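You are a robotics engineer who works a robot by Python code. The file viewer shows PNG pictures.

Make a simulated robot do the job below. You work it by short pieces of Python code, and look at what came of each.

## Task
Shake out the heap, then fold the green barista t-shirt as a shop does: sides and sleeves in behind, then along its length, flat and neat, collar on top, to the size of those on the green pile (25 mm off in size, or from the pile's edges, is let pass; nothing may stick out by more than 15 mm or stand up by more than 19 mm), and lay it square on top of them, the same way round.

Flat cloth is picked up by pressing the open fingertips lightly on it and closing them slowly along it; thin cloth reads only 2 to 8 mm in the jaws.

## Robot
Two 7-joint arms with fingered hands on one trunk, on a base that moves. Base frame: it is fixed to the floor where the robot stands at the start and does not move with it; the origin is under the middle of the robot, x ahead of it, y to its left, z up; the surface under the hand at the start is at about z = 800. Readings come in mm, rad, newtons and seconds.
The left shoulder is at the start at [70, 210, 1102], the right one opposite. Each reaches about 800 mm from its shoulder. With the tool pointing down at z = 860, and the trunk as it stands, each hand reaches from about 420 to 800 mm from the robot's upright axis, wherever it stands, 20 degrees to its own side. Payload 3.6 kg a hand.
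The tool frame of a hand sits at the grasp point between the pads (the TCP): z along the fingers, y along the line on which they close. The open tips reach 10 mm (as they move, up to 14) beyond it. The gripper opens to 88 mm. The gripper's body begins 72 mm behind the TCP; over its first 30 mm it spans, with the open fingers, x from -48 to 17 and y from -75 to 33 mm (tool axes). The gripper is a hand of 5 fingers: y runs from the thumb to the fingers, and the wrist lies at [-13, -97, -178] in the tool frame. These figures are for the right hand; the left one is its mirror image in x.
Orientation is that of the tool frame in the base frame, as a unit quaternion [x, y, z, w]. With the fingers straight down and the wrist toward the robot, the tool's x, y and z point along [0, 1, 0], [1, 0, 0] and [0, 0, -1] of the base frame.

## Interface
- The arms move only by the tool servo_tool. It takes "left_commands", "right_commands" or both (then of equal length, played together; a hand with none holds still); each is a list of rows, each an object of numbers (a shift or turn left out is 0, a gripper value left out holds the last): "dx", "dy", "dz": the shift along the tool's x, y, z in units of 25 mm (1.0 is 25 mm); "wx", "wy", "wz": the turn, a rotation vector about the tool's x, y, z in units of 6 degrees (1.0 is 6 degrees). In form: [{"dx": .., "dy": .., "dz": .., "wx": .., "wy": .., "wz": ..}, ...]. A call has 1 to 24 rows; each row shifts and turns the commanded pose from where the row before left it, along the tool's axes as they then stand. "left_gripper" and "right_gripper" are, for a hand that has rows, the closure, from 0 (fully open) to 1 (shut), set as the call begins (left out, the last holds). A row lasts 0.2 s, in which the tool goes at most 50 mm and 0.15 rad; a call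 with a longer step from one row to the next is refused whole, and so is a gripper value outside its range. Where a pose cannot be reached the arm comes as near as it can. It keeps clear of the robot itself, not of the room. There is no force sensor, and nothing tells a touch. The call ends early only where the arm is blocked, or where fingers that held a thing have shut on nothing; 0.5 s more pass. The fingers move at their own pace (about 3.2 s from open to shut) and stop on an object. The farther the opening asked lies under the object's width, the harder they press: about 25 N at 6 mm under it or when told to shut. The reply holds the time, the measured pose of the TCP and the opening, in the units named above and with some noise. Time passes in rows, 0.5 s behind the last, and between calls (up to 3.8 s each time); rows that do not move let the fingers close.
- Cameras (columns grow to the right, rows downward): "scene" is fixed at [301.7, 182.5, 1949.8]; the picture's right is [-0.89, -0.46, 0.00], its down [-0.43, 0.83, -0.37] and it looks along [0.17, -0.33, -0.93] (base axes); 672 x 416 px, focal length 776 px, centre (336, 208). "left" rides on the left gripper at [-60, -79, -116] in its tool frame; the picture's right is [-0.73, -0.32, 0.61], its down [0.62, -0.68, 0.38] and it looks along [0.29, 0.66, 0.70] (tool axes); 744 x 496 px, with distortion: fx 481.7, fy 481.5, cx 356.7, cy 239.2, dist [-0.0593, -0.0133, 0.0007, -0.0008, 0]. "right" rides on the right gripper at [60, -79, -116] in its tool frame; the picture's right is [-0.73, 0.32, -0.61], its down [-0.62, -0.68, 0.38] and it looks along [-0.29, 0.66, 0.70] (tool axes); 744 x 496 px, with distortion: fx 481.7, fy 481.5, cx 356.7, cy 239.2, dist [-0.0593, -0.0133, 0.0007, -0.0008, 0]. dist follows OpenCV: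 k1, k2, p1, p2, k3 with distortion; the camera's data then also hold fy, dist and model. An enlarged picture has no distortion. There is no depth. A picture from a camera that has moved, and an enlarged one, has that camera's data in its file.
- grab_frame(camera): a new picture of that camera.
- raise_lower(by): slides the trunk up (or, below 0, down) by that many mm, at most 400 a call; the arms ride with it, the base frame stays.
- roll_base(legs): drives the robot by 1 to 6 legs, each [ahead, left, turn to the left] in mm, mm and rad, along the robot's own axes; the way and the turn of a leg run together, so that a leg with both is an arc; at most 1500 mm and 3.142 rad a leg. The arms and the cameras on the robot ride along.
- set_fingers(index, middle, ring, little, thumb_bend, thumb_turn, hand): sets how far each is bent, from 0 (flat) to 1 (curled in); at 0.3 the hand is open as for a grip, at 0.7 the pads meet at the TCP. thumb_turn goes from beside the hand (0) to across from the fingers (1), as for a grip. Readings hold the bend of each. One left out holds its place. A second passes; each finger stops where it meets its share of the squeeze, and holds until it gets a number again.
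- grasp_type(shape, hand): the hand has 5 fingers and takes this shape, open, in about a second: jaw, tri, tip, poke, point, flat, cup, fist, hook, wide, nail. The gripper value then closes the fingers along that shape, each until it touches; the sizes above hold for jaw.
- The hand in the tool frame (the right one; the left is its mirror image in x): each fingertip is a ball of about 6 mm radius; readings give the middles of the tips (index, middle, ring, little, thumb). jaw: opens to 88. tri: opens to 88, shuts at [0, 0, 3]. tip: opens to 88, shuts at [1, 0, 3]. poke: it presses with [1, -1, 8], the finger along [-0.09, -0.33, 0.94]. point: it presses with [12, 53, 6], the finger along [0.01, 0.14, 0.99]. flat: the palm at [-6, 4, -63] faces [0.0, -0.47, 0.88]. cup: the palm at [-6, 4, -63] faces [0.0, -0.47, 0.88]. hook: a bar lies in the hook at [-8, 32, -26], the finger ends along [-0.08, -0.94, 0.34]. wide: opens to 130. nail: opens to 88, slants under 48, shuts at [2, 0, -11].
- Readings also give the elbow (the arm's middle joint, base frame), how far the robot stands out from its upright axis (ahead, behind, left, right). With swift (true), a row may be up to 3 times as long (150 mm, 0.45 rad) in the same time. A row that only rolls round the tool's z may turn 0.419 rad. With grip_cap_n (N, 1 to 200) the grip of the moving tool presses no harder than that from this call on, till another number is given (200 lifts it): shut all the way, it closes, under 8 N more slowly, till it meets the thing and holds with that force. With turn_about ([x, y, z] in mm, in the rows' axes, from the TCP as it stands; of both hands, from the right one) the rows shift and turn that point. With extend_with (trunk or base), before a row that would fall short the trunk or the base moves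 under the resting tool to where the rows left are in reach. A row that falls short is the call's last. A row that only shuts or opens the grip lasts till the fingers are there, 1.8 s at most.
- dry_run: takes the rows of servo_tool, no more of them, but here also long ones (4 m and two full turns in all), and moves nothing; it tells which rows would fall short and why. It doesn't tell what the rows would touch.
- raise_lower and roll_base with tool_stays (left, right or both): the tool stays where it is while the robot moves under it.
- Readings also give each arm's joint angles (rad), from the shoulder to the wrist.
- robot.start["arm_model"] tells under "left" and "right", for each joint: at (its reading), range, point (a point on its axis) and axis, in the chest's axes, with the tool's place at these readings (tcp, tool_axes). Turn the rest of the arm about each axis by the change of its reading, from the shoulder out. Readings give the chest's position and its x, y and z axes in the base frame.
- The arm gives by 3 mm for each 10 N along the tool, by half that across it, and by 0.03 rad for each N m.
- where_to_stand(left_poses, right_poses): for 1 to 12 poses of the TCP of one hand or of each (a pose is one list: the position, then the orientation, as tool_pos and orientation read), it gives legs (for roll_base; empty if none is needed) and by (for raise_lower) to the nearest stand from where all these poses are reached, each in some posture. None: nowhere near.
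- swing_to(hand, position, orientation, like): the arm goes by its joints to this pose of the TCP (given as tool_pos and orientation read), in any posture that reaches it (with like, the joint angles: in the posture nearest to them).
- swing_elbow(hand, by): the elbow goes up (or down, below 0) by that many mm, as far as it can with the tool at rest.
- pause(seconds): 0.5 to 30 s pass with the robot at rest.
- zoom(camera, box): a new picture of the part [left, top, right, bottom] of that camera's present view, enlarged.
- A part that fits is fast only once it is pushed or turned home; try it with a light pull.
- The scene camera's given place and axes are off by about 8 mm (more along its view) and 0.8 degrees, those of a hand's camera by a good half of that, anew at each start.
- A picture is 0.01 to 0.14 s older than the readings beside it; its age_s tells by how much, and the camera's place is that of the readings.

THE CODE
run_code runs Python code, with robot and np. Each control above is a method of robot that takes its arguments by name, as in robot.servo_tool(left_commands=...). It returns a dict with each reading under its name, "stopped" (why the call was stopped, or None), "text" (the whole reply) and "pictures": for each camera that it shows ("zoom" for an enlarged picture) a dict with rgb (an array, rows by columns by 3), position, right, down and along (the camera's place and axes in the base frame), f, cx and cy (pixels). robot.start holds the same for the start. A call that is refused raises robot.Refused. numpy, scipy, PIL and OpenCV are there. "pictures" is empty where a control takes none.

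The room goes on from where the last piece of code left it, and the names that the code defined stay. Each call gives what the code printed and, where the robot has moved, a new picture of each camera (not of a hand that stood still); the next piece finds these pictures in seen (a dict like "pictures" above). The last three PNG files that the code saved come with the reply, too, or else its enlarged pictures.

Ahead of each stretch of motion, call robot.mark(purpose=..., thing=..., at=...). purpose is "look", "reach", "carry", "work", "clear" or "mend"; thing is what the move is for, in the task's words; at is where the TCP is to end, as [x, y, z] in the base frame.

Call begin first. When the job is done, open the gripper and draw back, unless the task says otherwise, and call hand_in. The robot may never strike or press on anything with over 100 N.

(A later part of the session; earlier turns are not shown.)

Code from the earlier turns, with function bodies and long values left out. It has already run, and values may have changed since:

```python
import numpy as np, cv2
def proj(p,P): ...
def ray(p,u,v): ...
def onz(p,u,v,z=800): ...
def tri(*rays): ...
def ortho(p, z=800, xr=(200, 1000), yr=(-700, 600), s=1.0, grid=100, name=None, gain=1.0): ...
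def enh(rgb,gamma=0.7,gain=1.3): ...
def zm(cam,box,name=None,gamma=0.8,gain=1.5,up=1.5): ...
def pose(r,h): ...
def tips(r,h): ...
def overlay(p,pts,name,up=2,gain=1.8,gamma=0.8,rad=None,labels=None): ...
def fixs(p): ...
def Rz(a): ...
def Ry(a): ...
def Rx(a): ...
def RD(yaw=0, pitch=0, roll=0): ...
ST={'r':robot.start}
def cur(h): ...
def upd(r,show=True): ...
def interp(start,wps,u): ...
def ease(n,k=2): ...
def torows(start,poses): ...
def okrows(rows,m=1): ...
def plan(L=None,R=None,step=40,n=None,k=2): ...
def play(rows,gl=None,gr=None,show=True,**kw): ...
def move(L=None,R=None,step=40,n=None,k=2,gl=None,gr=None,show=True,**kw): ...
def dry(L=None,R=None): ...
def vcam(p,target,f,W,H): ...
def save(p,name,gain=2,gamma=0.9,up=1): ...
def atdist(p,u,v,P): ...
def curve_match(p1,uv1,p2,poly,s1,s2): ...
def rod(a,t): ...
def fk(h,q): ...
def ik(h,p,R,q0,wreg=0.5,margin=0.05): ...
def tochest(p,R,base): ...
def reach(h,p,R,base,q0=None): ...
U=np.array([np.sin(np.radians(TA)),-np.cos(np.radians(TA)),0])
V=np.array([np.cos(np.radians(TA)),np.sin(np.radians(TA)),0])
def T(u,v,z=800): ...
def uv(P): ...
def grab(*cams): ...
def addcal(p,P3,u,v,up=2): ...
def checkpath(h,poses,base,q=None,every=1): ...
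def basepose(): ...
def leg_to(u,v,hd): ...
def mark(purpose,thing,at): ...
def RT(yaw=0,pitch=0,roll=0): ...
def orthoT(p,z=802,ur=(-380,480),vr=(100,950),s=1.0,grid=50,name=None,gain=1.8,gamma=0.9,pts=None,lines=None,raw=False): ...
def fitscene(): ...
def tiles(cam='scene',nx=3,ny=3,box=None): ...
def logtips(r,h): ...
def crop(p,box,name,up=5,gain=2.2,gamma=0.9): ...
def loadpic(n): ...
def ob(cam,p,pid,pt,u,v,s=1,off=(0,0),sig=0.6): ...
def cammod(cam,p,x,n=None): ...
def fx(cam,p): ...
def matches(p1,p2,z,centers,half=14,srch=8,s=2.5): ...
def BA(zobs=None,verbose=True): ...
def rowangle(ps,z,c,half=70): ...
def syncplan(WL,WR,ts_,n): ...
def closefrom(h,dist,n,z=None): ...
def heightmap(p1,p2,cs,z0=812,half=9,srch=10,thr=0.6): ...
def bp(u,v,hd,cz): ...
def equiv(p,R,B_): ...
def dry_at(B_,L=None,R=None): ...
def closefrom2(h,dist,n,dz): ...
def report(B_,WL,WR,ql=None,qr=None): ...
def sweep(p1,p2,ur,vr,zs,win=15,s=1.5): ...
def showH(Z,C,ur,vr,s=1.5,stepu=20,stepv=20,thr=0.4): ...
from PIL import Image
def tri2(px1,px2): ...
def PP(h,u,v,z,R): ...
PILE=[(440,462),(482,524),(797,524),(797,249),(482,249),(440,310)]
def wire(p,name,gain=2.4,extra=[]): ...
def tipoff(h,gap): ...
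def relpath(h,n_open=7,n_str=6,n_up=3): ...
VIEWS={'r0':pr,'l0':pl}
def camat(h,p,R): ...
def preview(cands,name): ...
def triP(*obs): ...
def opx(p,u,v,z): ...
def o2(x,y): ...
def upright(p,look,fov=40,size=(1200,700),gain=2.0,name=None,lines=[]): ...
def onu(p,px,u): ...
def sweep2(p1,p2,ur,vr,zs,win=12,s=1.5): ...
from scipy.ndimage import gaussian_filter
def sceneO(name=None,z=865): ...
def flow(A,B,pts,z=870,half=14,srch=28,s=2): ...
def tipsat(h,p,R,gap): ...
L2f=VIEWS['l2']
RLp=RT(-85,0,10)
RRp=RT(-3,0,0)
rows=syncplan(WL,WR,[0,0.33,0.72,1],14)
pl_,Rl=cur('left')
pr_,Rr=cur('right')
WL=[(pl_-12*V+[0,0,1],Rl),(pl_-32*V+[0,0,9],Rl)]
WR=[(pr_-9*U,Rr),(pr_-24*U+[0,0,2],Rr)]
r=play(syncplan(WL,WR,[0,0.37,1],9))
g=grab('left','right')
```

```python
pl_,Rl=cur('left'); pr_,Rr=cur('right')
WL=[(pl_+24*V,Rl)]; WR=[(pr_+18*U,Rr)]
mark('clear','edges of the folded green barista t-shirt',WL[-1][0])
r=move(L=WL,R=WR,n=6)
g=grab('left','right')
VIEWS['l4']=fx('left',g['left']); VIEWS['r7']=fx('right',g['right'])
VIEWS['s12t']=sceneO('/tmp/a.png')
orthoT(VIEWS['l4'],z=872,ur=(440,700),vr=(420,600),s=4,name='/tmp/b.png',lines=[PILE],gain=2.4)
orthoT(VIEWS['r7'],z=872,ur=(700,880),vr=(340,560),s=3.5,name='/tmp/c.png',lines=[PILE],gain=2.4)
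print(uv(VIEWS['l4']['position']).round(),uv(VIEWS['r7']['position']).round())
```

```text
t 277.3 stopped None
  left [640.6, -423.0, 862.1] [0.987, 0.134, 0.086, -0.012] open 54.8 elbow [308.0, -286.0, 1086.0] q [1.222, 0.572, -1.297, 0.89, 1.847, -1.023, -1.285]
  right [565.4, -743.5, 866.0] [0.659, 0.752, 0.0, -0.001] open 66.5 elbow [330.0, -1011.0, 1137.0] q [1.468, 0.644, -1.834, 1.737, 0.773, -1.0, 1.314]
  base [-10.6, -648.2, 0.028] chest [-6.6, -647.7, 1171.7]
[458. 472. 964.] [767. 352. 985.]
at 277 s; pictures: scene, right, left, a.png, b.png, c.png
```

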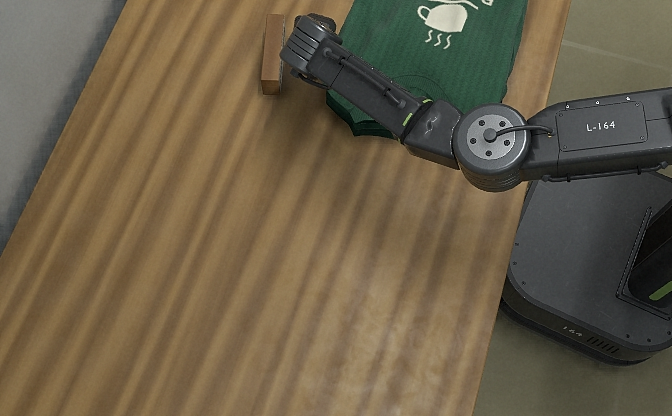

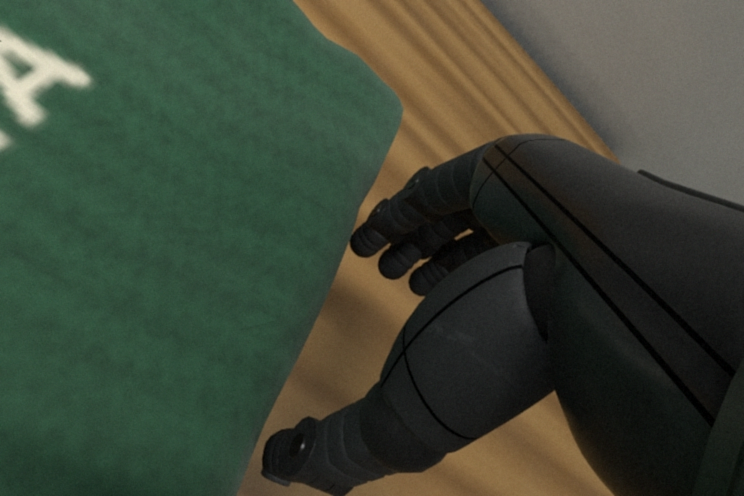

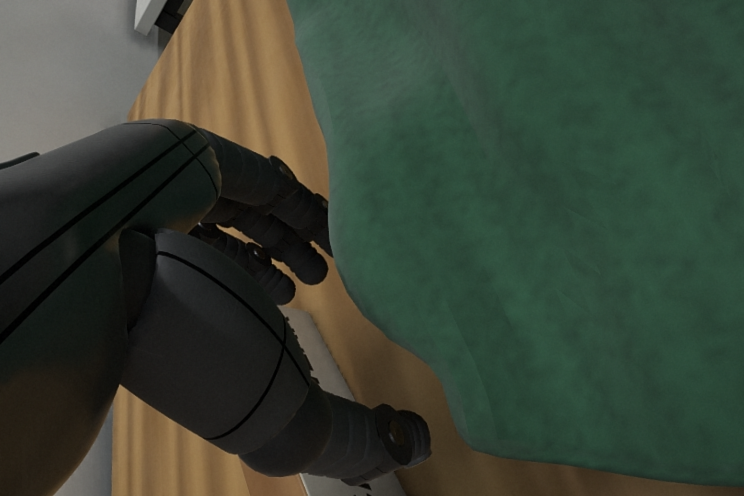

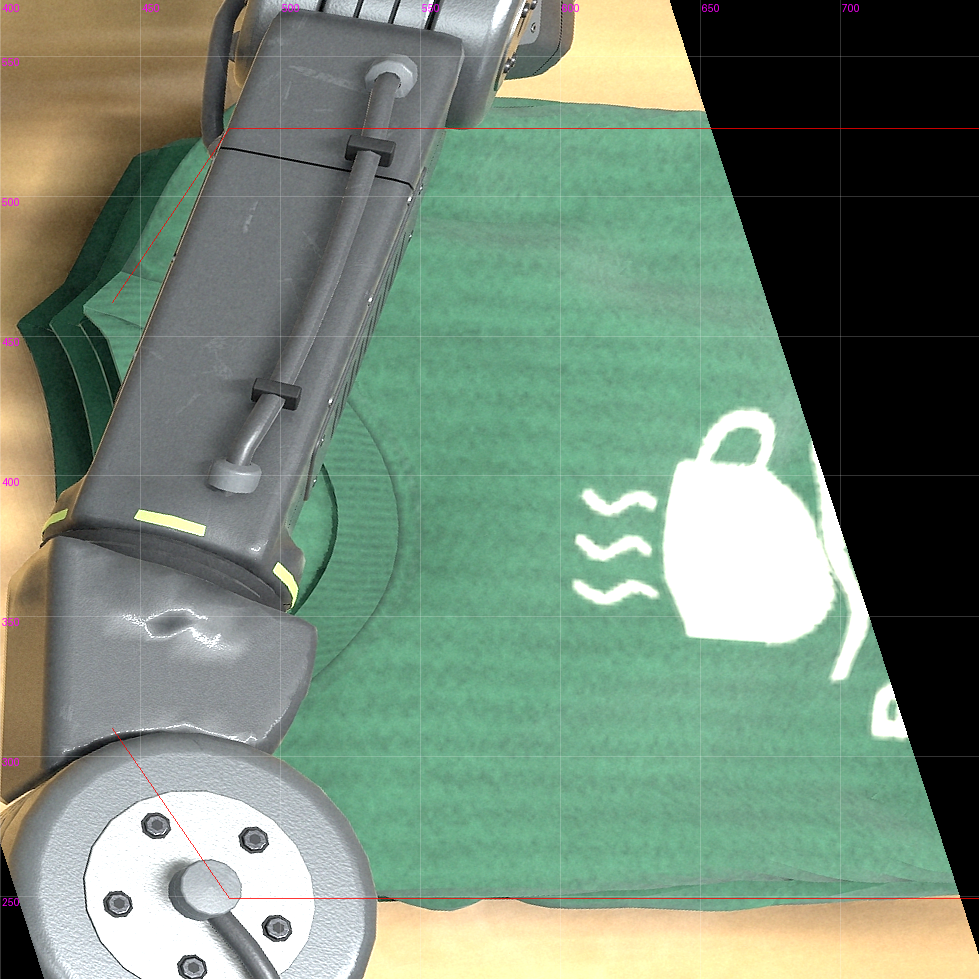

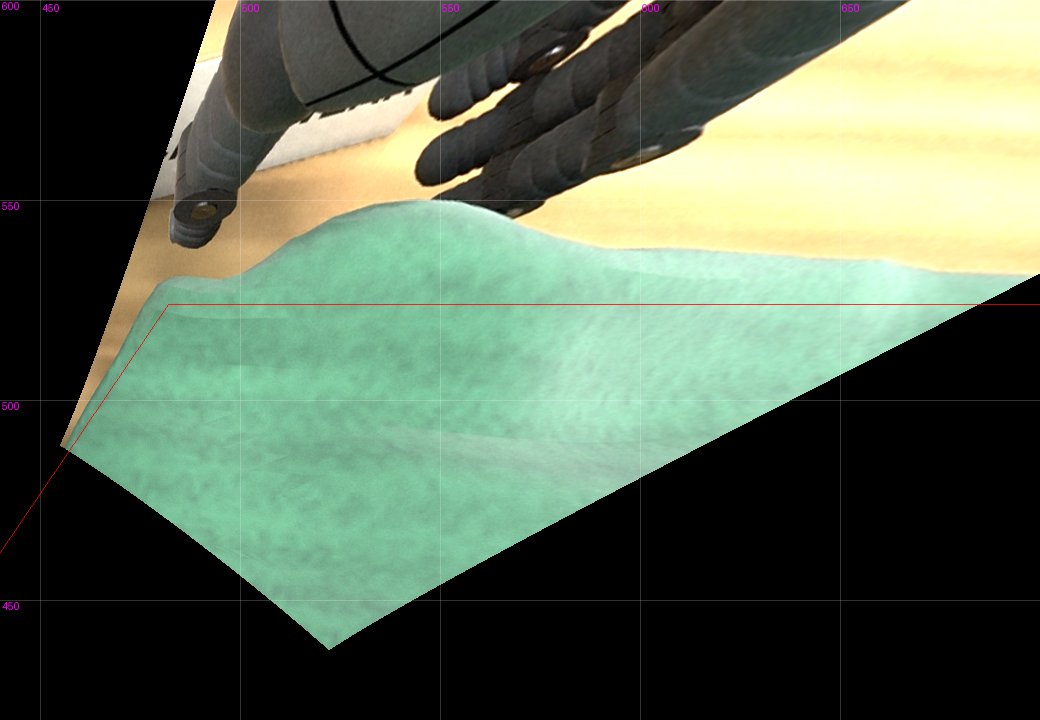

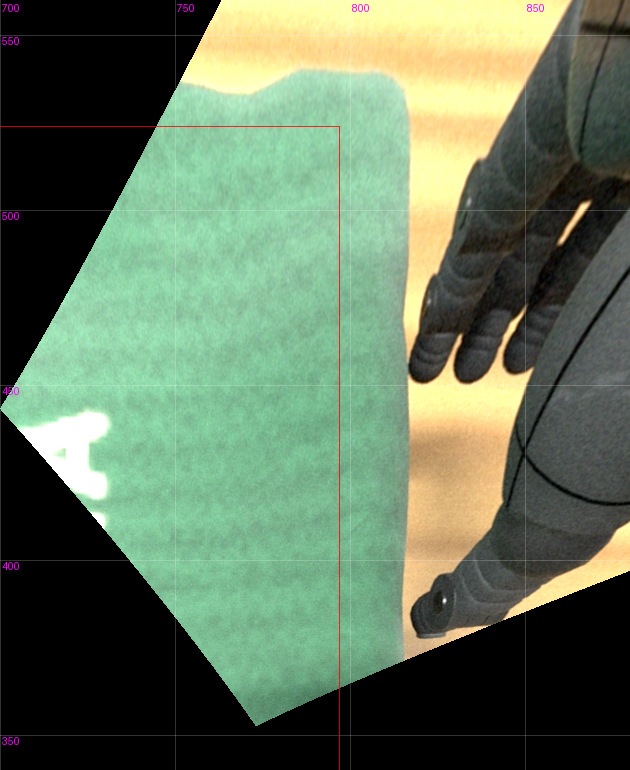

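```python
pl_,Rl=cur('left'); pr_,Rr=cur('right')
WL=[(pl_+17*U+5*V-[0,0,2],Rl),(pl_+38*U+5*V-[0,0,6],Rl)]
WR=[(pr_+14*U+[0,0,45]-10*V,RT(2,0,0)),(T(868,350,1000),RT(35,-3,-3))]
rows=syncplan(WL,WR,[0,0.36,1],10)
print(robot.dry_run(left_commands=rows['left'],right_commands=rows['right'])['text'][:100])
mark('reach','far shoulder of the green barista t-shirt',WL[-1][0])
r=play(rows)
g=grab('left','right')
VIEWS['l5']=fx('left',g['left']); VIEWS['r8']=fx('right',g['right'])
VIEWS['r8t']=[fx('right',t) for t in tiles('right',2,2,(0,0,520,496))]
orthoT(VIEWS['l5'],z=872,ur=(440,700),vr=(420,600),s=4,name='/tmp/b.png',lines=[PILE],gain=2.4)
print(uv(VIEWS['l5']['position']).round(),uv(VIEWS['r8']['position']).round())
ur=(480,660);vr=(440,560);zs=np.arange(852,912,1.0)
S_=sweep2(VIEWS['l4'],VIEWS['l5'],ur,vr,zs,win=8,s=2)
tot=gaussian_filter(np.clip(S_,0,1)**2,(1,3,3))
showH(zs[tot.argmax(0)],np.sqrt(tot.max(0)),ur,vr,s=2,stepu=10,stepv=10,thr=0.3)
orthoT(VIEWS['r8t'],z=875,ur=(420,860),vr=(230,570),s=2.3,name='/tmp/c.png',lines=[PILE],gain=2.4)
```

```text
every row is in reach
left fingertips at the last pose, as now bent (base frame): [[656.0, -495.0, 8
t 280.6 stopped None
  left [652.1, -460.1, 856.7] [0.987, 0.134, 0.086, -0.012] open 55.2 elbow [322.0, -315.0, 1084.0] q [1.223, 0.466, -1.299, 0.808, 1.817, -1.0, -1.267]
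  right [494.5, -792.6, 1000.1] [0.383, 0.923, -0.035, 0.013] open 66.5 elbow [260.0, -1093.0, 1205.0] q [1.763, 0.995, -1.768, 2.023, 1.419, -0.939, 0.325]
  base [-10.6, -648.2, 0.028] chest [-6.9, -648.3, 1174.3]
[497. 477. 958.] [ 854.  253. 1120.]
      490  500  510  520  530  540  550  560  570  580  590  600  610  620  630  640  650
 550    .    .    .    .  852    .  854  852    .    .    .    .    .    .    .    .    .
 540    .    .    .  859    .  861  858  866  861  853    .  858    .    .    .    .    .
 530    .    .    .  881  879  877  856  852  876  856  861  857    .    .    .  864    .
 520    .    .  896  892  893  893  893  878  891  890  888  859  854  888  886  866  863
 510    .    .  856  882  888  892  893  892  890  887  888  886  884  881  872  865  870
 500    .    .  874  877  881  886  889  887  885  883  882  881  864  862  864  860  855
 490    .    .    .  879  882  884  885  884  883  882  878    .  860  856    .    .    .
 480    .    .    .  889  889  890  889  885  879  871    .    .    .    .    .    .    .
 470    .    .    .    .  891  889  868    .    .    .    .    .    .    .    .    .    .
 460    .    .    .    .    .    .  870    .    .    .    .    .    .    .    .    .    .
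 450    .    .    .    .    .    .    .    .    .    .    .    .    .    .    .    .    .
at 281 s; pictures: scene, right, left, b.png, c.png
```

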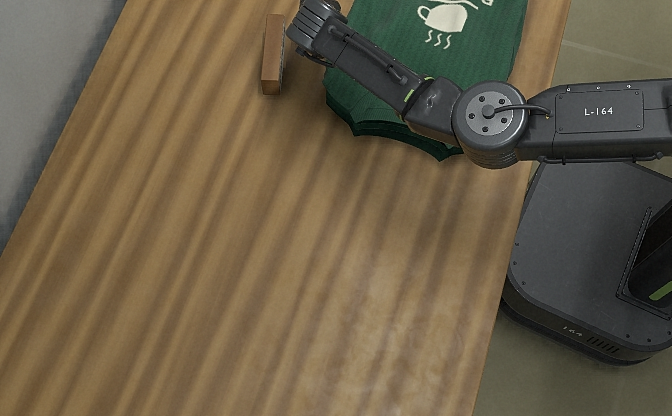

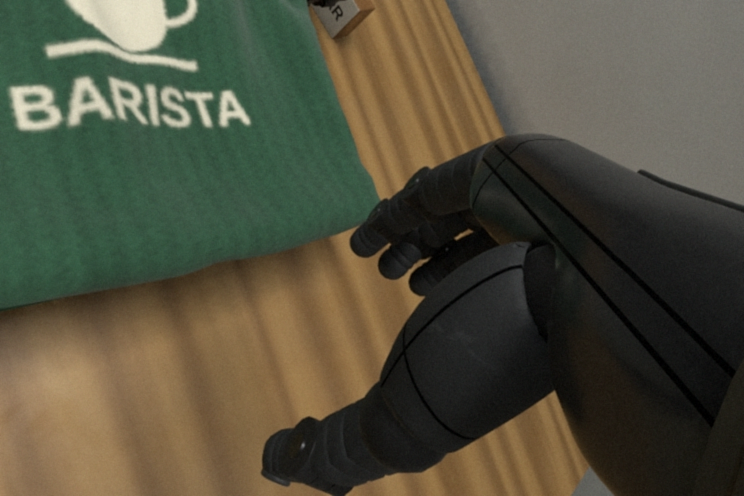

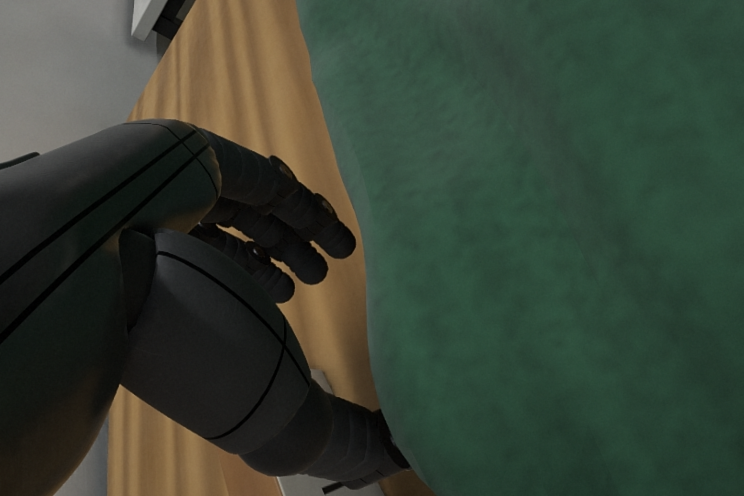

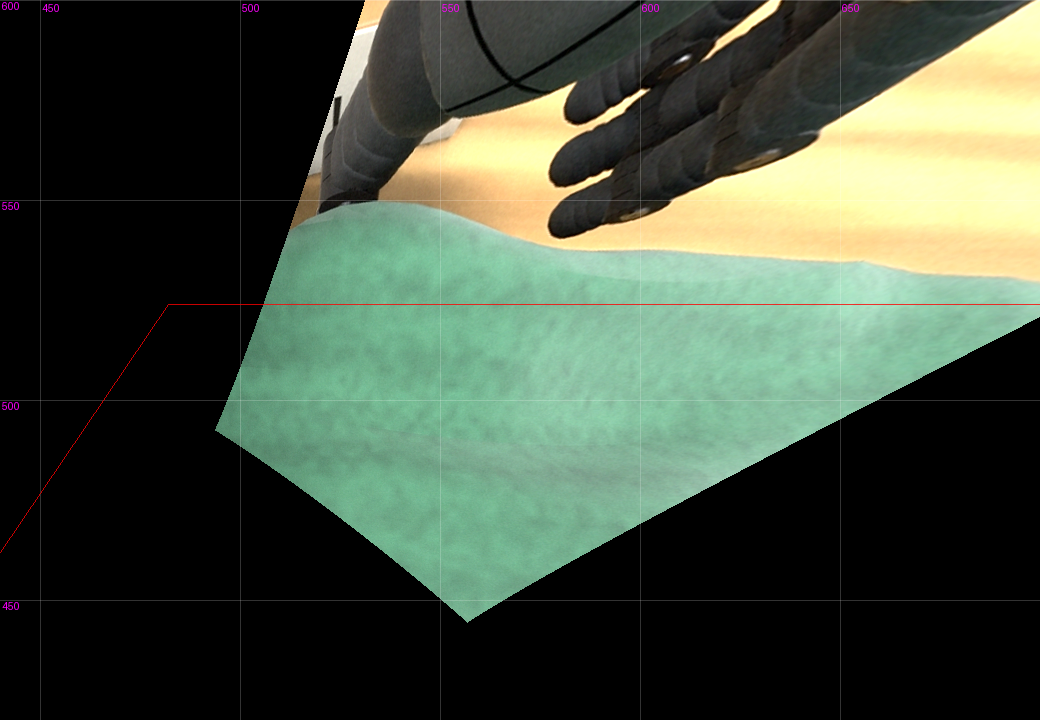

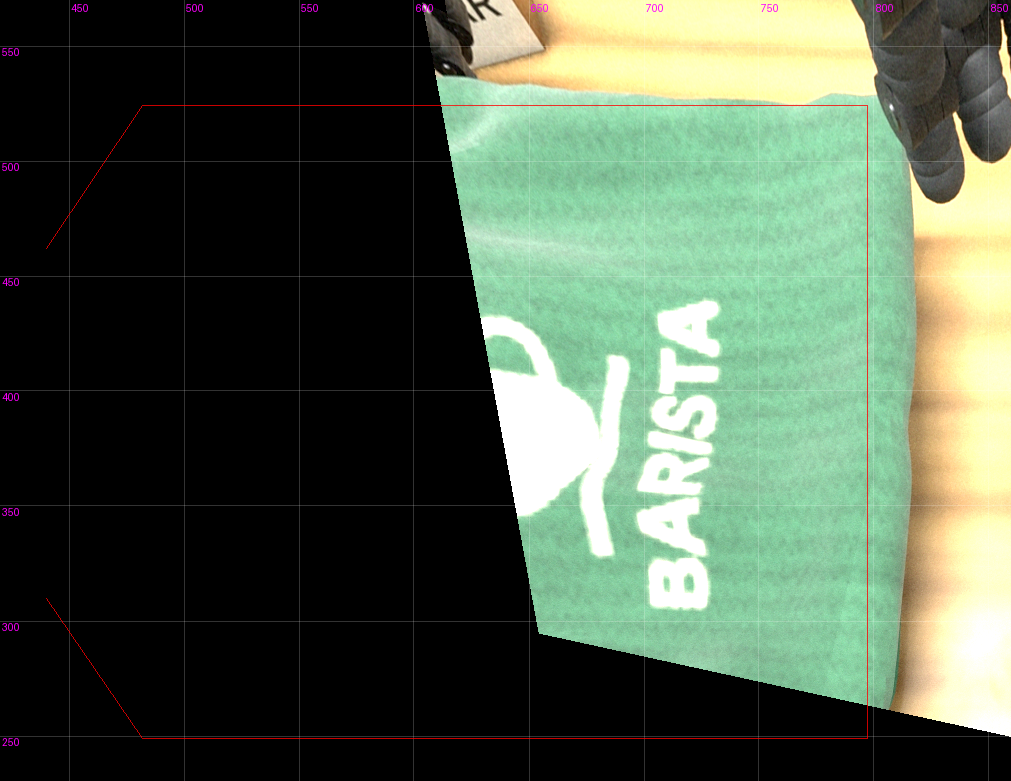

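```python
pl_,Rl=cur('left')
WL=[(pl_+[0,0,62]+2*V-6*U,RT(-83,0,12)),(T(450,470,1035),RT(-76,0,14))]
report(basepose(),WL,[cur('right')])
mark('clear','folded green barista t-shirt',WL[-1][0])
r=play(syncplan(WL,None,[0,0.3,1],11),gl=0.0)
VIEWS['l6t']=[fx('left',t) for t in tiles('left',2,3,(330,0,744,496))]
VIEWS['r9t']=[fx('right',t) for t in tiles('right',2,2,(0,0,440,340))]
print(uv(VIEWS['l6t'][0]['position']).round())
orthoT(VIEWS['l6t'],z=880,ur=(400,860),vr=(220,580),s=2.3,name='/tmp/a.png',lines=[PILE],gain=2.4)
ur=(420,830);vr=(240,560);zs=np.arange(852,912,1.0)
SC_=[sweep2(VIEWS[a],VIEWS[b],ur,vr,zs) for a,b in [('l6t','r9t'),('l6t','s12t'),('l6t','l5'),('l6t','l4'),('r9t','r7'),('r9t','s12t'),('l5','l4')]]
tot=gaussian_filter(sum(np.clip(s_,0,1)**2 for s_ in SC_),(1.2,5,5))
showH(zs[tot.argmax(0)],np.sqrt(tot.max(0)),ur,vr,thr=0.3)
```

```text
[ 637. -123.] -8 1174.3 
   L 0(0.53,0.94,-1.03;z1111) 0(1.09,1.64,-1.11;z1157) 
   R 0(0.99,2.00,-0.93;z1205)
t 283.2 stopped None
  left [540.4, -360.2, 1035.0] [0.972, 0.203, 0.12, -0.023] open 87.5 elbow [206.0, -168.0, 1163.0] q [1.471, 1.117, -1.311, 1.665, 1.78, -1.094, -0.766]
  right [494.9, -792.4, 1000.3] [0.383, 0.923, -0.035, 0.013] open 66.5 elbow [260.0, -1092.0, 1207.0] q [1.792, 0.991, -1.794, 2.018, 1.438, -0.93, 0.319]
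  base [-10.6, -648.2, 0.028] chest [-7.6, -647.6, 1170.9]
[ 393.  368. 1130.]
code36:9: RuntimeWarning: overflow encountered in cast
  m=proj(q,Pw).astype(np.float32)
      430  450  470  490  510  530  550  570  590  610  630  650  670  690  710  730  750  770  790  810
 550    .    .    .    .    .  852  852  852    .    .    .    .    .    .    .    .    .    .    .    .
 530    .    .    .    .    .  877  875  861  861  852  852  862  856  857  854  852  852    .    .    .
 510    .    .    .  866  875  890  893  890  886  884  886  862    .  885  886  852  879  881  883    .
 490    .    .  868  873  878  884  886  885  884  886  888  883  877  876  873  875  876  878  885    .
 470    .  858  895    .  885  890  862  896  893  852  885  852  874  874  873  873  873  876  893    .
 450    .  855    .    .    .  884  889  895  901  895  896  866  879  875  872  873  873  875  882    .
 430    .    .    .  852    .  873  881  890  896  898  899  887  857  878    .  864  867  870  877  858
 410    .  905    .  868    .  855  881  899  901  901  894    .    .  864    .    .  865  869  878    .
 390    .    .  872    .    .  852  911  909  904  894  863    .    .    .    .    .    .  870  879    .
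 370    .    .    .    .    .  852  911  911  901  892    .    .    .    .    .    .    .    .  879    .
 350    .    .    .    .    .    .  886  899  874  869    .    .    .    .    .    .    .    .    .    .
 330    .    .    .    .    .    .    .    .    .    .    .    .  877    .    .    .    .    .    .    .
 310    .    .    .    .    .    .    .    .    .    .    .    .  877  875    .    .    .    .    .    .
 290    .    .    .    .    .    .    .    .    .    .    .    .    .    .    .    .    .    .    .    .
 270    .    .    .    .    .    .    .    .    .    .    .    .    .    .    .    .    .    .    .    .
 250    .    .    .    .    .    .    .    .    .    .    .    .    .    .    .    .    .    .    .    .
at 283 s; pictures: scene, left, a.png
```

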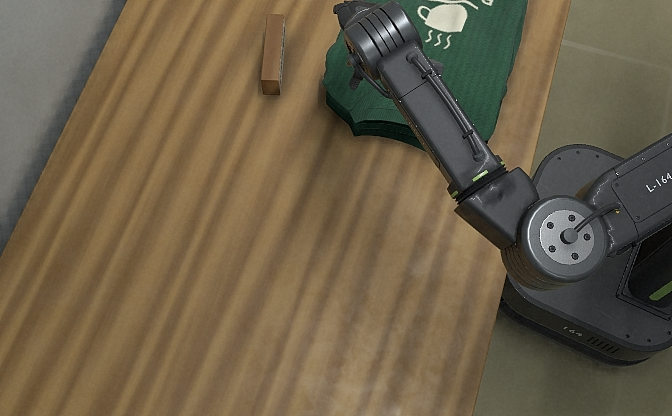

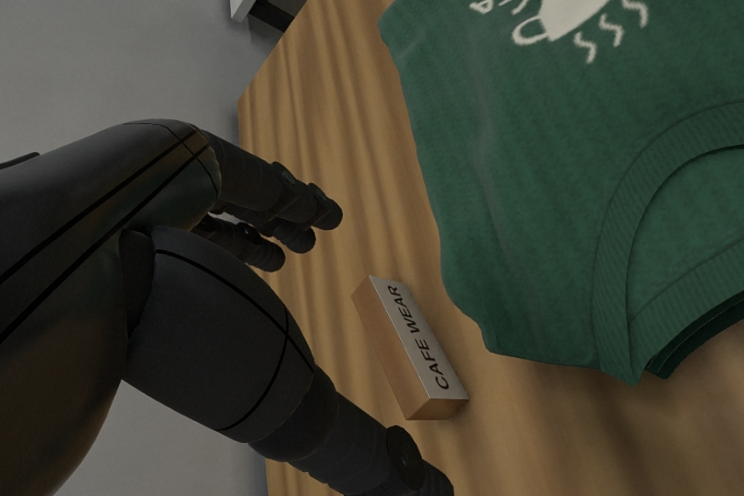

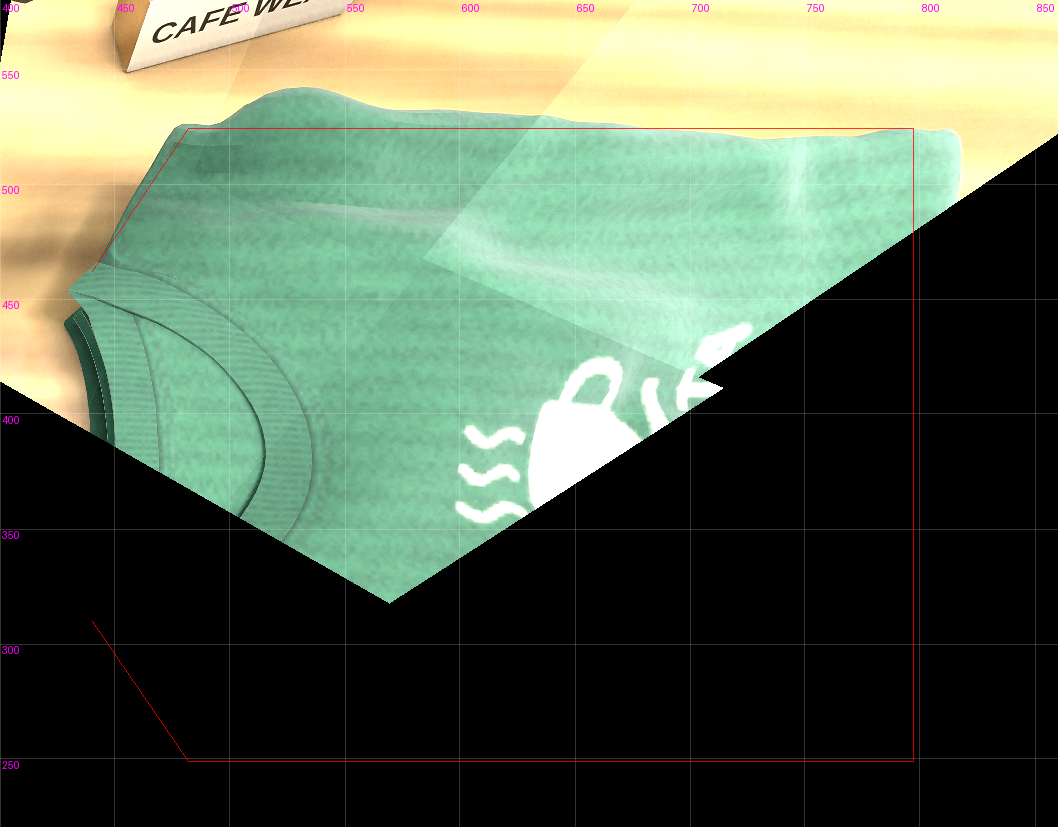

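```python
c=[('left',T(320,430,880),RT(-85,35,0)),('left',T(320,400,875),RT(-80,35,-10)),('left',T(310,400,870),RT(-85,30,-25)),('left',T(310,380,880),RT(-75,25,-30)),('left',T(300,360,890),RT(-70,20,-35)),('left',T(300,400,900),RT(-90,25,-10))]
preview(c,'/tmp/a.png')
for h,p,R in c: report(basepose(),[(T(380,450,980),RT(-78,12,5)),(p,R)],[(T(835,250,1040),RT(76,0,-6))])
```

```text
[ 637. -123.] -8 1170.9 
   L 0(1.24,1.46,-1.09;z1138) 13(1.14,0.97,-1.36;z1088) 
   R 0(1.15,2.21,-1.00;z1199)
[ 637. -123.] -8 1170.9 
   L 0(1.24,1.46,-1.09;z1138) 15(1.19,1.07,-1.36;z1090) 
   R 0(1.15,2.21,-1.00;z1199)
[ 637. -123.] -8 1170.9 
   L 0(1.24,1.46,-1.09;z1138) 49(1.17,1.13,-1.36;z1120) 
   R 0(1.15,2.21,-1.00;z1199)
[ 637. -123.] -8 1170.9 
   L 0(1.24,1.46,-1.09;z1138) 32(1.22,1.15,-1.36;z1123) 
   R 0(1.15,2.21,-1.00;z1199)
[ 637. -123.] -8 1170.9 
   L 0(1.24,1.46,-1.09;z1138) 27(1.27,1.20,-1.36;z1136) 
   R 0(1.15,2.21,-1.00;z1199)
[ 637. -123.] -8 1170.9 
   L 0(1.24,1.46,-1.09;z1138) 25(1.21,1.14,-1.36;z1147) 
   R 0(1.15,2.21,-1.00;z1199)
at 283 s; pictures: a.png
```

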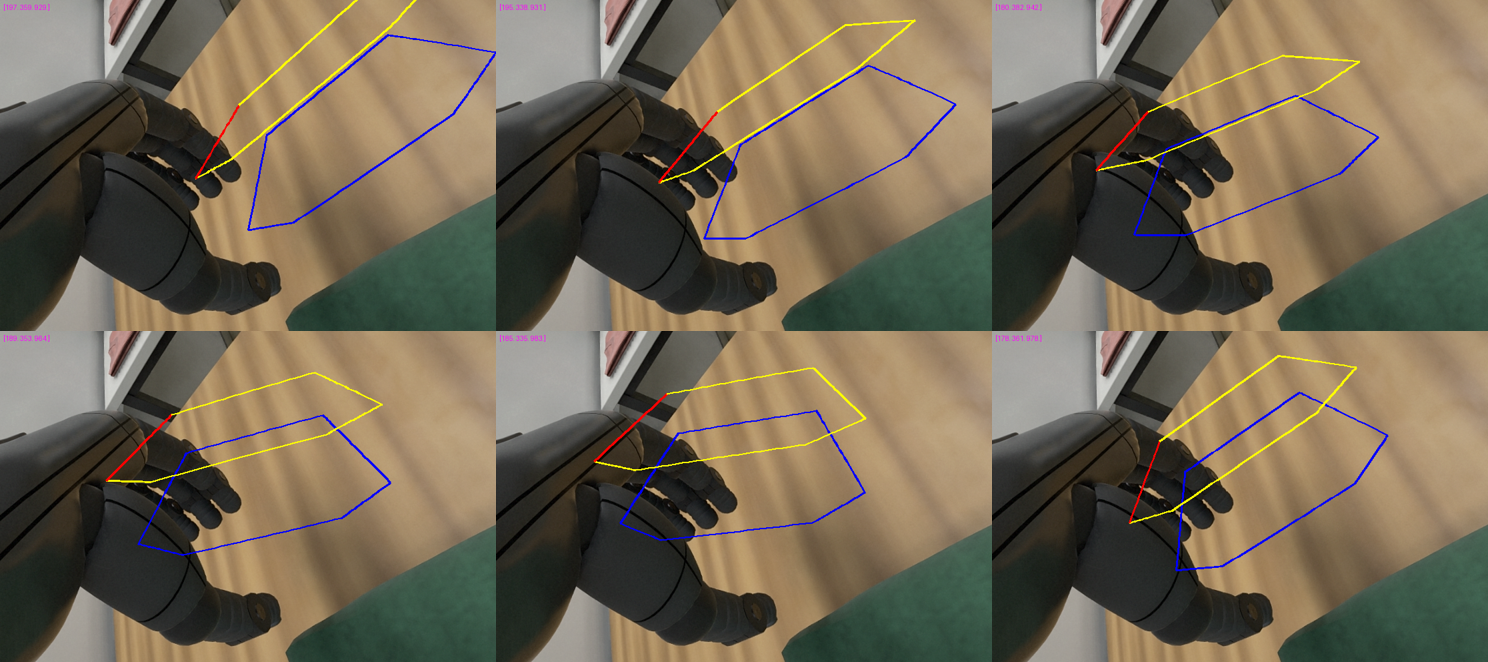

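```python
c=[('right',T(850,250,1040),RT(55,0,-4)),('right',T(840,220,1040),RT(58,0,-4)),('right',T(830,200,1020),RT(55,5,-4)),('right',T(850,200,1000),RT(60,8,-4)),('right',T(860,170,960),RT(58,15,-4)),('right',T(860,150,930),RT(55,25,-4))]
preview(c,'/tmp/a.png')
for h,p,R in c: report(basepose(),[cur('left')],[(p,R)])
```

```text
[ 637. -123.] -8 1170.9 
   L 0(1.10,1.64,-1.10;z1162) 
   R 0(1.22,2.31,-0.95;z1205)
[ 637. -123.] -8 1170.9 
   L 0(1.10,1.64,-1.10;z1162) 
   R 0(1.26,2.41,-0.96;z1203)
[ 637. -123.] -8 1170.9 
   L 0(1.10,1.64,-1.10;z1162) 
   R 14(1.33,2.46,-0.87;z1183)
[ 637. -123.] -8 1170.9 
   L 0(1.10,1.64,-1.10;z1162) 
   R 4(1.45,2.46,-0.75;z1175)
[ 637. -123.] -8 1170.9 
   L 0(1.10,1.64,-1.10;z1162) 
   R 16(1.61,2.46,-0.52;z1163)
[ 637. -123.] -8 1170.9 
   L 0(1.10,1.64,-1.10;z1162) 
   R 14(1.82,2.46,-0.37;z1127)
at 283 s; pictures: a.png
```

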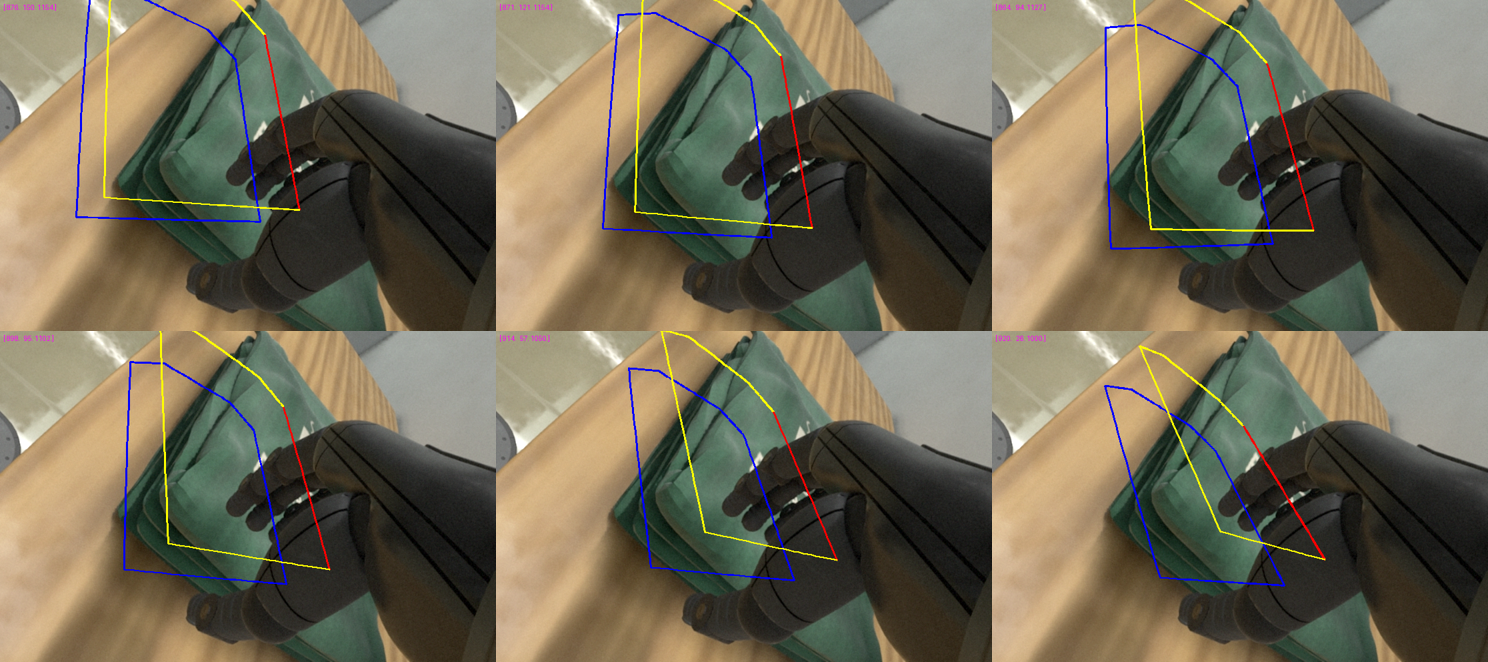

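```python
c=[('left',T(270,380,930),RT(-60,15,10)),('left',T(270,380,900),RT(-60,28,10)),('left',T(280,400,880),RT(-62,35,8)),('left',T(290,380,880),RT(-65,35,15)),('left',T(280,360,870),RT(-58,38,8)),('left',T(300,400,865),RT(-65,42,8))]
preview(c,'/tmp/a.png')
for h,p,R in c: report(basepose(),[(T(360,430,990),RT(-70,10,12)),(p,R)],[(T(850,235,1030),RT(62,0,-4))])
```

```text
[ 637. -123.] -8 1170.9 
   L 0(1.43,1.73,-0.85;z1158) 0(1.67,1.72,-0.67;z1171) 
   R 0(1.25,2.33,-0.94;z1198)
[ 637. -123.] -8 1170.9 
   L 0(1.43,1.73,-0.85;z1158) 7(1.72,1.63,-0.70;z1135) 
   R 0(1.25,2.33,-0.94;z1198)
[ 637. -123.] -8 1170.9 
   L 0(1.43,1.73,-0.85;z1158) 0(1.30,1.39,-0.89;z1080) 
   R 0(1.25,2.33,-0.94;z1198)
[ 637. -123.] -8 1170.9 
   L 0(1.43,1.73,-0.85;z1158) 35(1.82,1.74,-0.67;z1119) 
   R 0(1.25,2.33,-0.94;z1198)
[ 637. -123.] -8 1170.9 
   L 0(1.43,1.73,-0.85;z1158) 37(1.91,1.73,-0.72;z1105) 
   R 0(1.25,2.33,-0.94;z1198)
[ 637. -123.] -8 1170.9 
   L 0(1.43,1.73,-0.85;z1158) 0(1.17,1.30,-1.01;z1044) 
   R 0(1.25,2.33,-0.94;z1198)
at 283 s; pictures: a.png
```

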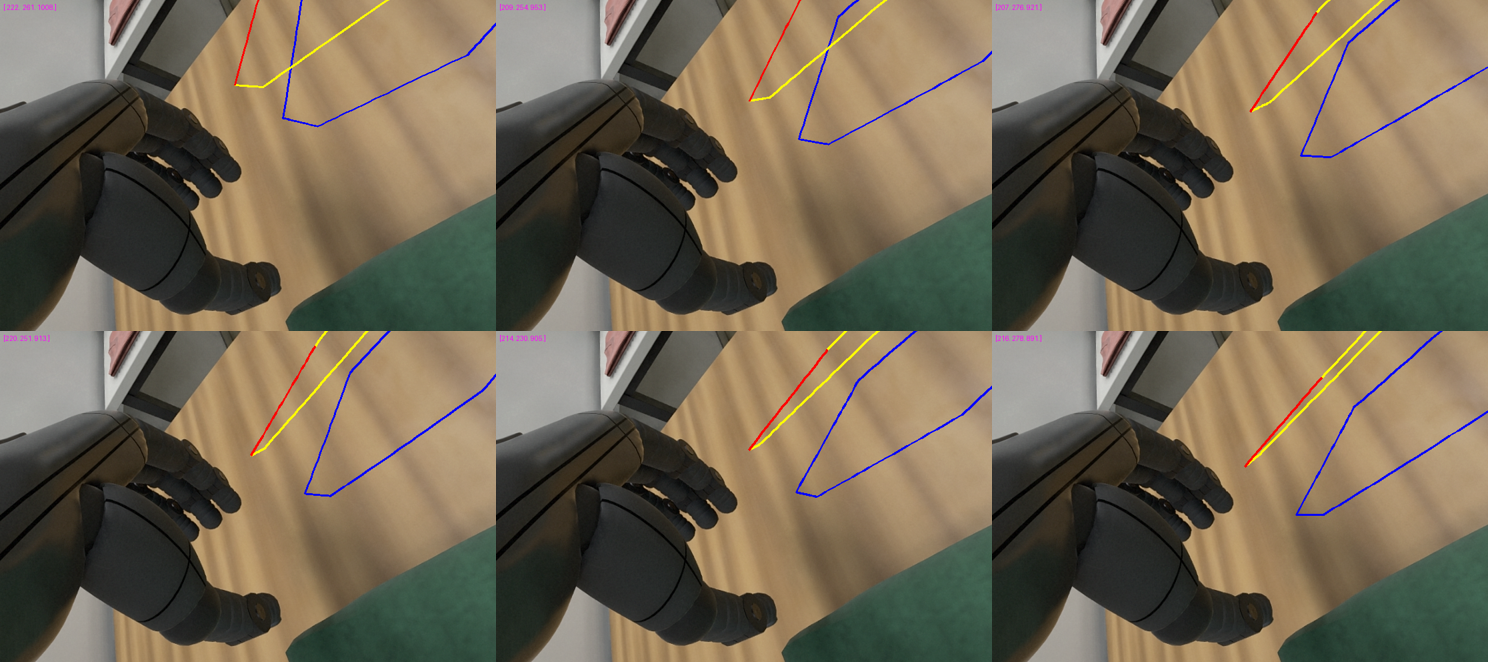

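```python
WR=[(T(850,235,1030),RT(62,0,-4))]
mark('clear','folded green barista t-shirt',WR[-1][0])
r=move(R=WR,n=8,gr=0.0)
VIEWS['r10t']=[fx('right',t) for t in tiles('right',2,3,(120,0,520,400))]
VIEWS['s13t']=sceneO()
print(uv(VIEWS['r10t'][0]['position']).round())
orthoT(VIEWS['r10t'],z=880,ur=(400,860),vr=(220,580),s=2.3,name='/tmp/a.png',lines=[PILE],gain=2.4)
ur=(420,830);vr=(240,560);zs=np.arange(852,915,1.0)
SC_=[sweep2(VIEWS[a],VIEWS[b],ur,vr,zs) for a,b in [('r10t','l6t'),('r10t','s12t'),('r10t','s13t'),('r10t','r9t'),('l6t','r9t'),('l6t','l5'),('r9t','r7'),('l5','l4')]]
tot=gaussian_filter(sum(np.clip(s_,0,1)**2 for s_ in SC_),(1.2,5,5))
showH(zs[tot.argmax(0)],np.sqrt(tot.max(0)),ur,vr,thr=0.3)
```

```text
t 285.2 stopped None
  left [540.5, -360.3, 1035.0] [0.972, 0.203, 0.119, -0.024] open 87.5 elbow [206.0, -169.0, 1163.0] q [1.471, 1.114, -1.311, 1.662, 1.78, -1.096, -0.768]
  right [378.5, -796.1, 1029.8] [0.157, 0.987, -0.006, 0.037] open 87.5 elbow [190.0, -1136.0, 1200.0] q [1.847, 1.262, -1.726, 2.351, 1.737, -0.939, -0.178]
  base [-10.6, -648.2, 0.028] chest [-8.1, -647.9, 1171.0]
[ 887.  138. 1144.]
      430  450  470  490  510  530  550  570  590  610  630  650  670  690  710  730  750  770  790  810
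 550    .    .    .    .    .  852  853    .    .    .    .    .    .    .    .    .    .    .    .    .
 530    .    .    .    .  878  876  873  876  863  856  855  862  855  857  854  852  852    .    .    .
 510    .    .  854  868  867  888  892  890  887  883  886    .    .  885  886  852  879  881  883    .
 490    .  852    .  859  857  882  886  883  883    .    .  883  877  876  873  875  876  878  885    .
 470    .  855  863  866  876  890  875  853  891  878    .  877  874  874  873  873  873  876  893    .
 450    .  854  861  871  868  890  898  889  904  891  913  884  879  875  872  872  873  875  882    .
 430    .    .  861  870    .  859  873  874  873  888  889  888    .  878    .  866  868  869  877  858
 410    .    .  861  860  859  868  873  872  888  890  888  883    .  864    .  866  867  870  877    .
 390    .    .  861  860  858  901  870  854  890  886    .    .    .    .    .  866  868  871  878  881
 370    .    .    .  860  859  866  903  887  887  884  852    .  852  874    .  873  872  896  880  882
 350    .    .    .  860  865  893  872  887  887  876  867  852  877  875    .  880  879  879  885  884
 330    .    .    .  861    .  882  886  890  869  892  891  859  883  879  900  875  875  878  885  885
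 310    .    .    .    .  866  864  864  862  908  885  883  879  876  875  858  873  876  905  887  914
 290    .    .    .    .  867  885  886  887  886  903  903  901  899  876  862    .    .  883  887  914
 270    .    .    .    .    .  870  888  890  908  892  893  890  891  891  882    .    .    .    .    .
 250    .    .    .    .    .    .    .  852  882  852    .    .  878    .    .    .    .    .    .    .
at 285 s; pictures: scene, right, a.png
```

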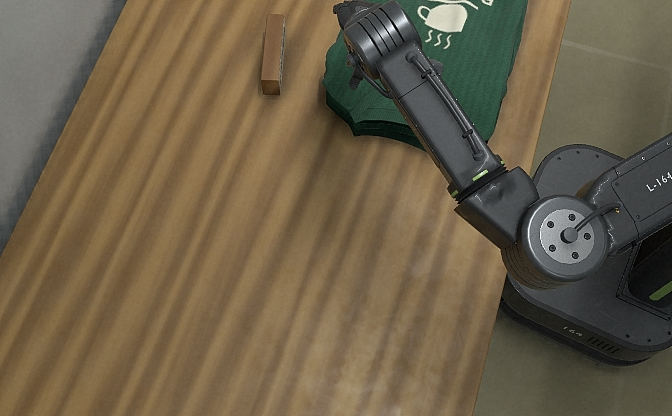

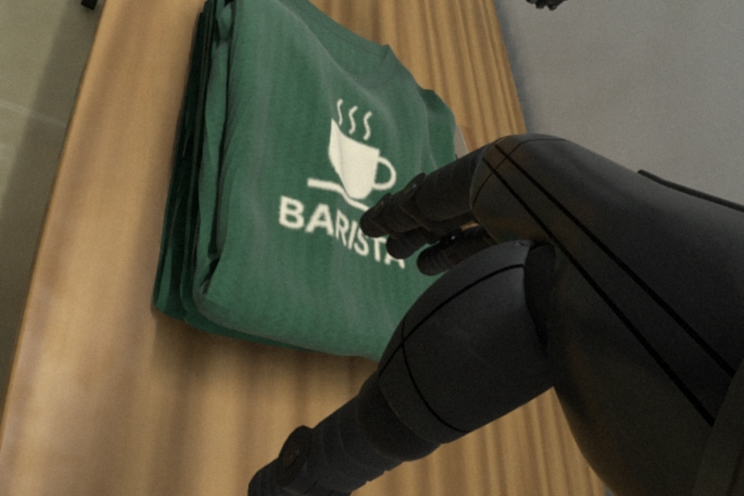

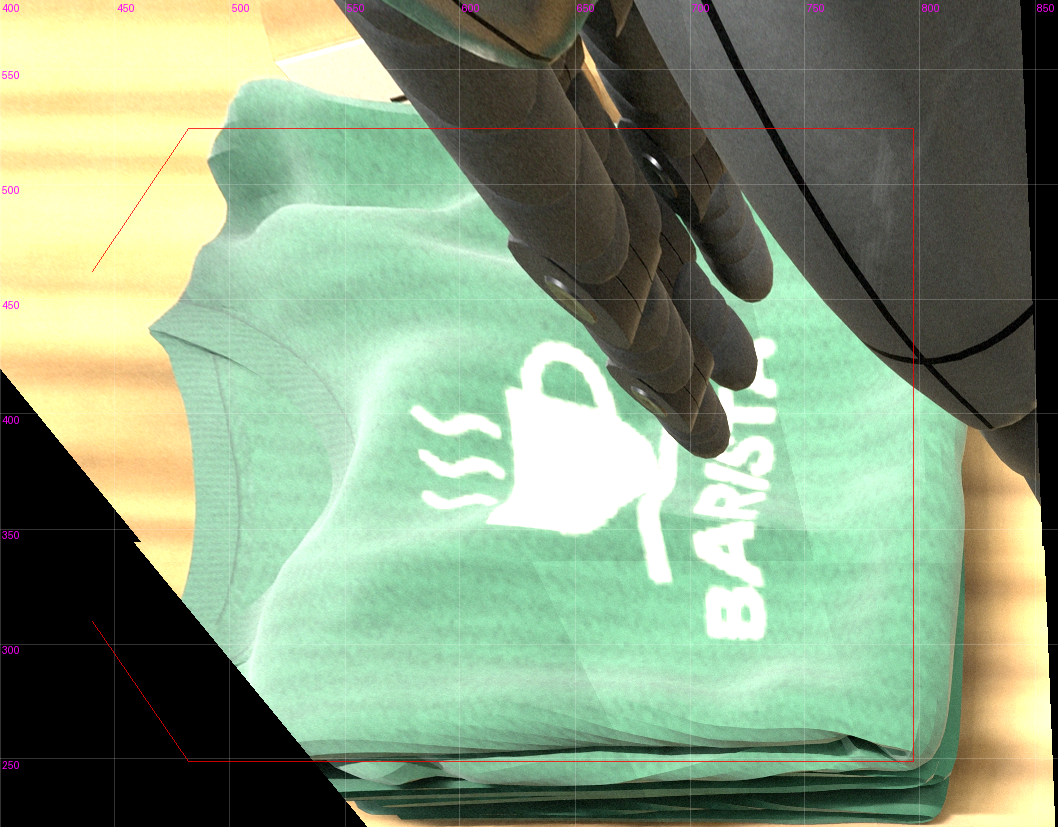

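```python
pts=[T(u,v,892) for u in (500,650,810) for v in (255,320,390,460,535)]
hand=(np.asarray(seen['left']['rgb']) if 'left' in seen else VIEWS['l6t'][0]['rgb'])
def cover(q):
    m=np.array([proj(q,x) for x in pts]); 
    ok=(m[:,0]>10)&(m[:,0]<735)&(m[:,1]>8)&(m[:,1]<490)&~((m[:,0]<350)&(m[:,1]>115+np.clip((m[:,0]-200)*0.45,0,None)))
    return ok.mean()
rng=np.random.default_rng(0); out=[]; B_=basepose(); q0=np.array([1.2,1.3,-0.9,1.3,2.4,-1.0,-1.5])
for i in range(4000):
    u,v,z=rng.uniform(250,360),rng.uniform(330,480),rng.uniform(865,905); o=(rng.uniform(-90,-55),rng.uniform(25,50),rng.uniform(-15,15))
    p,R=T(u,v,z),RT(*o); q=camat('left',p,R)
    if q['position'][2]>922 or q['position'][2]<893: continue
    cv=cover(q)
    if cv<0.8: continue
    qq,e1,e2,el=reach('left',p,R,B_,q0)
    if e1<0.5 and e2<0.5: out.append((cv,-abs(qq[5]),round(u),round(v),round(z),np.round(o).tolist(),qq.round(2).tolist(),round(el[2]),uv(q['position']).round().tolist()))
out.sort(reverse=True)
for o in out[:8]: print(o)
```

```text
(np.float64(1.0), np.float64(-1.3263136701758182), 287, 332, 902, [-79.0, 46.0, 14.0], [-0.35, 1.0, 0.31, 1.41, 2.55, -1.33, -1.87], 1013, [184.0, 224.0, 913.0])
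(np.float64(1.0), np.float64(-1.3384208646537015), 283, 359, 897, [-76.0, 47.0, 8.0], [-0.08, 1.19, -0.14, 1.22, 2.81, -1.34, -1.98], 1051, [175.0, 255.0, 912.0])
(np.float64(1.0), np.float64(-1.3621774253409806), 263, 349, 896, [-73.0, 45.0, 5.0], [-0.16, 1.21, -0.08, 1.2, 2.81, -1.36, -1.96], 1058, [158.0, 244.0, 917.0])
(np.float64(0.9333333333333333), np.float64(-1.1028752225365634), 347, 347, 889, [-69.0, 49.0, 1.0], [-0.25, 1.14, -0.05, 1.49, 2.81, -1.1, -1.91], 1040, [242.0, 241.0, 906.0])
(np.float64(0.9333333333333333), np.float64(-1.1038189203610054), 310, 356, 887, [-57.0, 46.0, -7.0], [-0.28, 1.15, 0.01, 1.41, 2.81, -1.1, -1.8], 1043, [216.0, 242.0, 914.0])
(np.float64(0.9333333333333333), np.float64(-1.1071834166417074), 337, 359, 893, [-70.0, 46.0, 2.0], [-0.17, 1.19, -0.12, 1.45, 2.81, -1.11, -1.9], 1051, [233.0, 253.0, 915.0])
(np.float64(0.9333333333333333), np.float64(-1.1107734904762294), 339, 350, 883, [-67.0, 48.0, -0.0], [-0.23, 1.14, -0.07, 1.45, 2.81, -1.11, -1.91], 1038, [237.0, 243.0, 902.0])
(np.float64(0.9333333333333333), np.float64(-1.1559992168191764), 330, 340, 876, [-65.0, 46.0, -5.0], [-0.23, 1.17, -0.09, 1.42, 2.81, -1.16, -1.86], 1044, [225.0, 236.0, 902.0])
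at 285 s; pictures: none, as the robot has not moved
```

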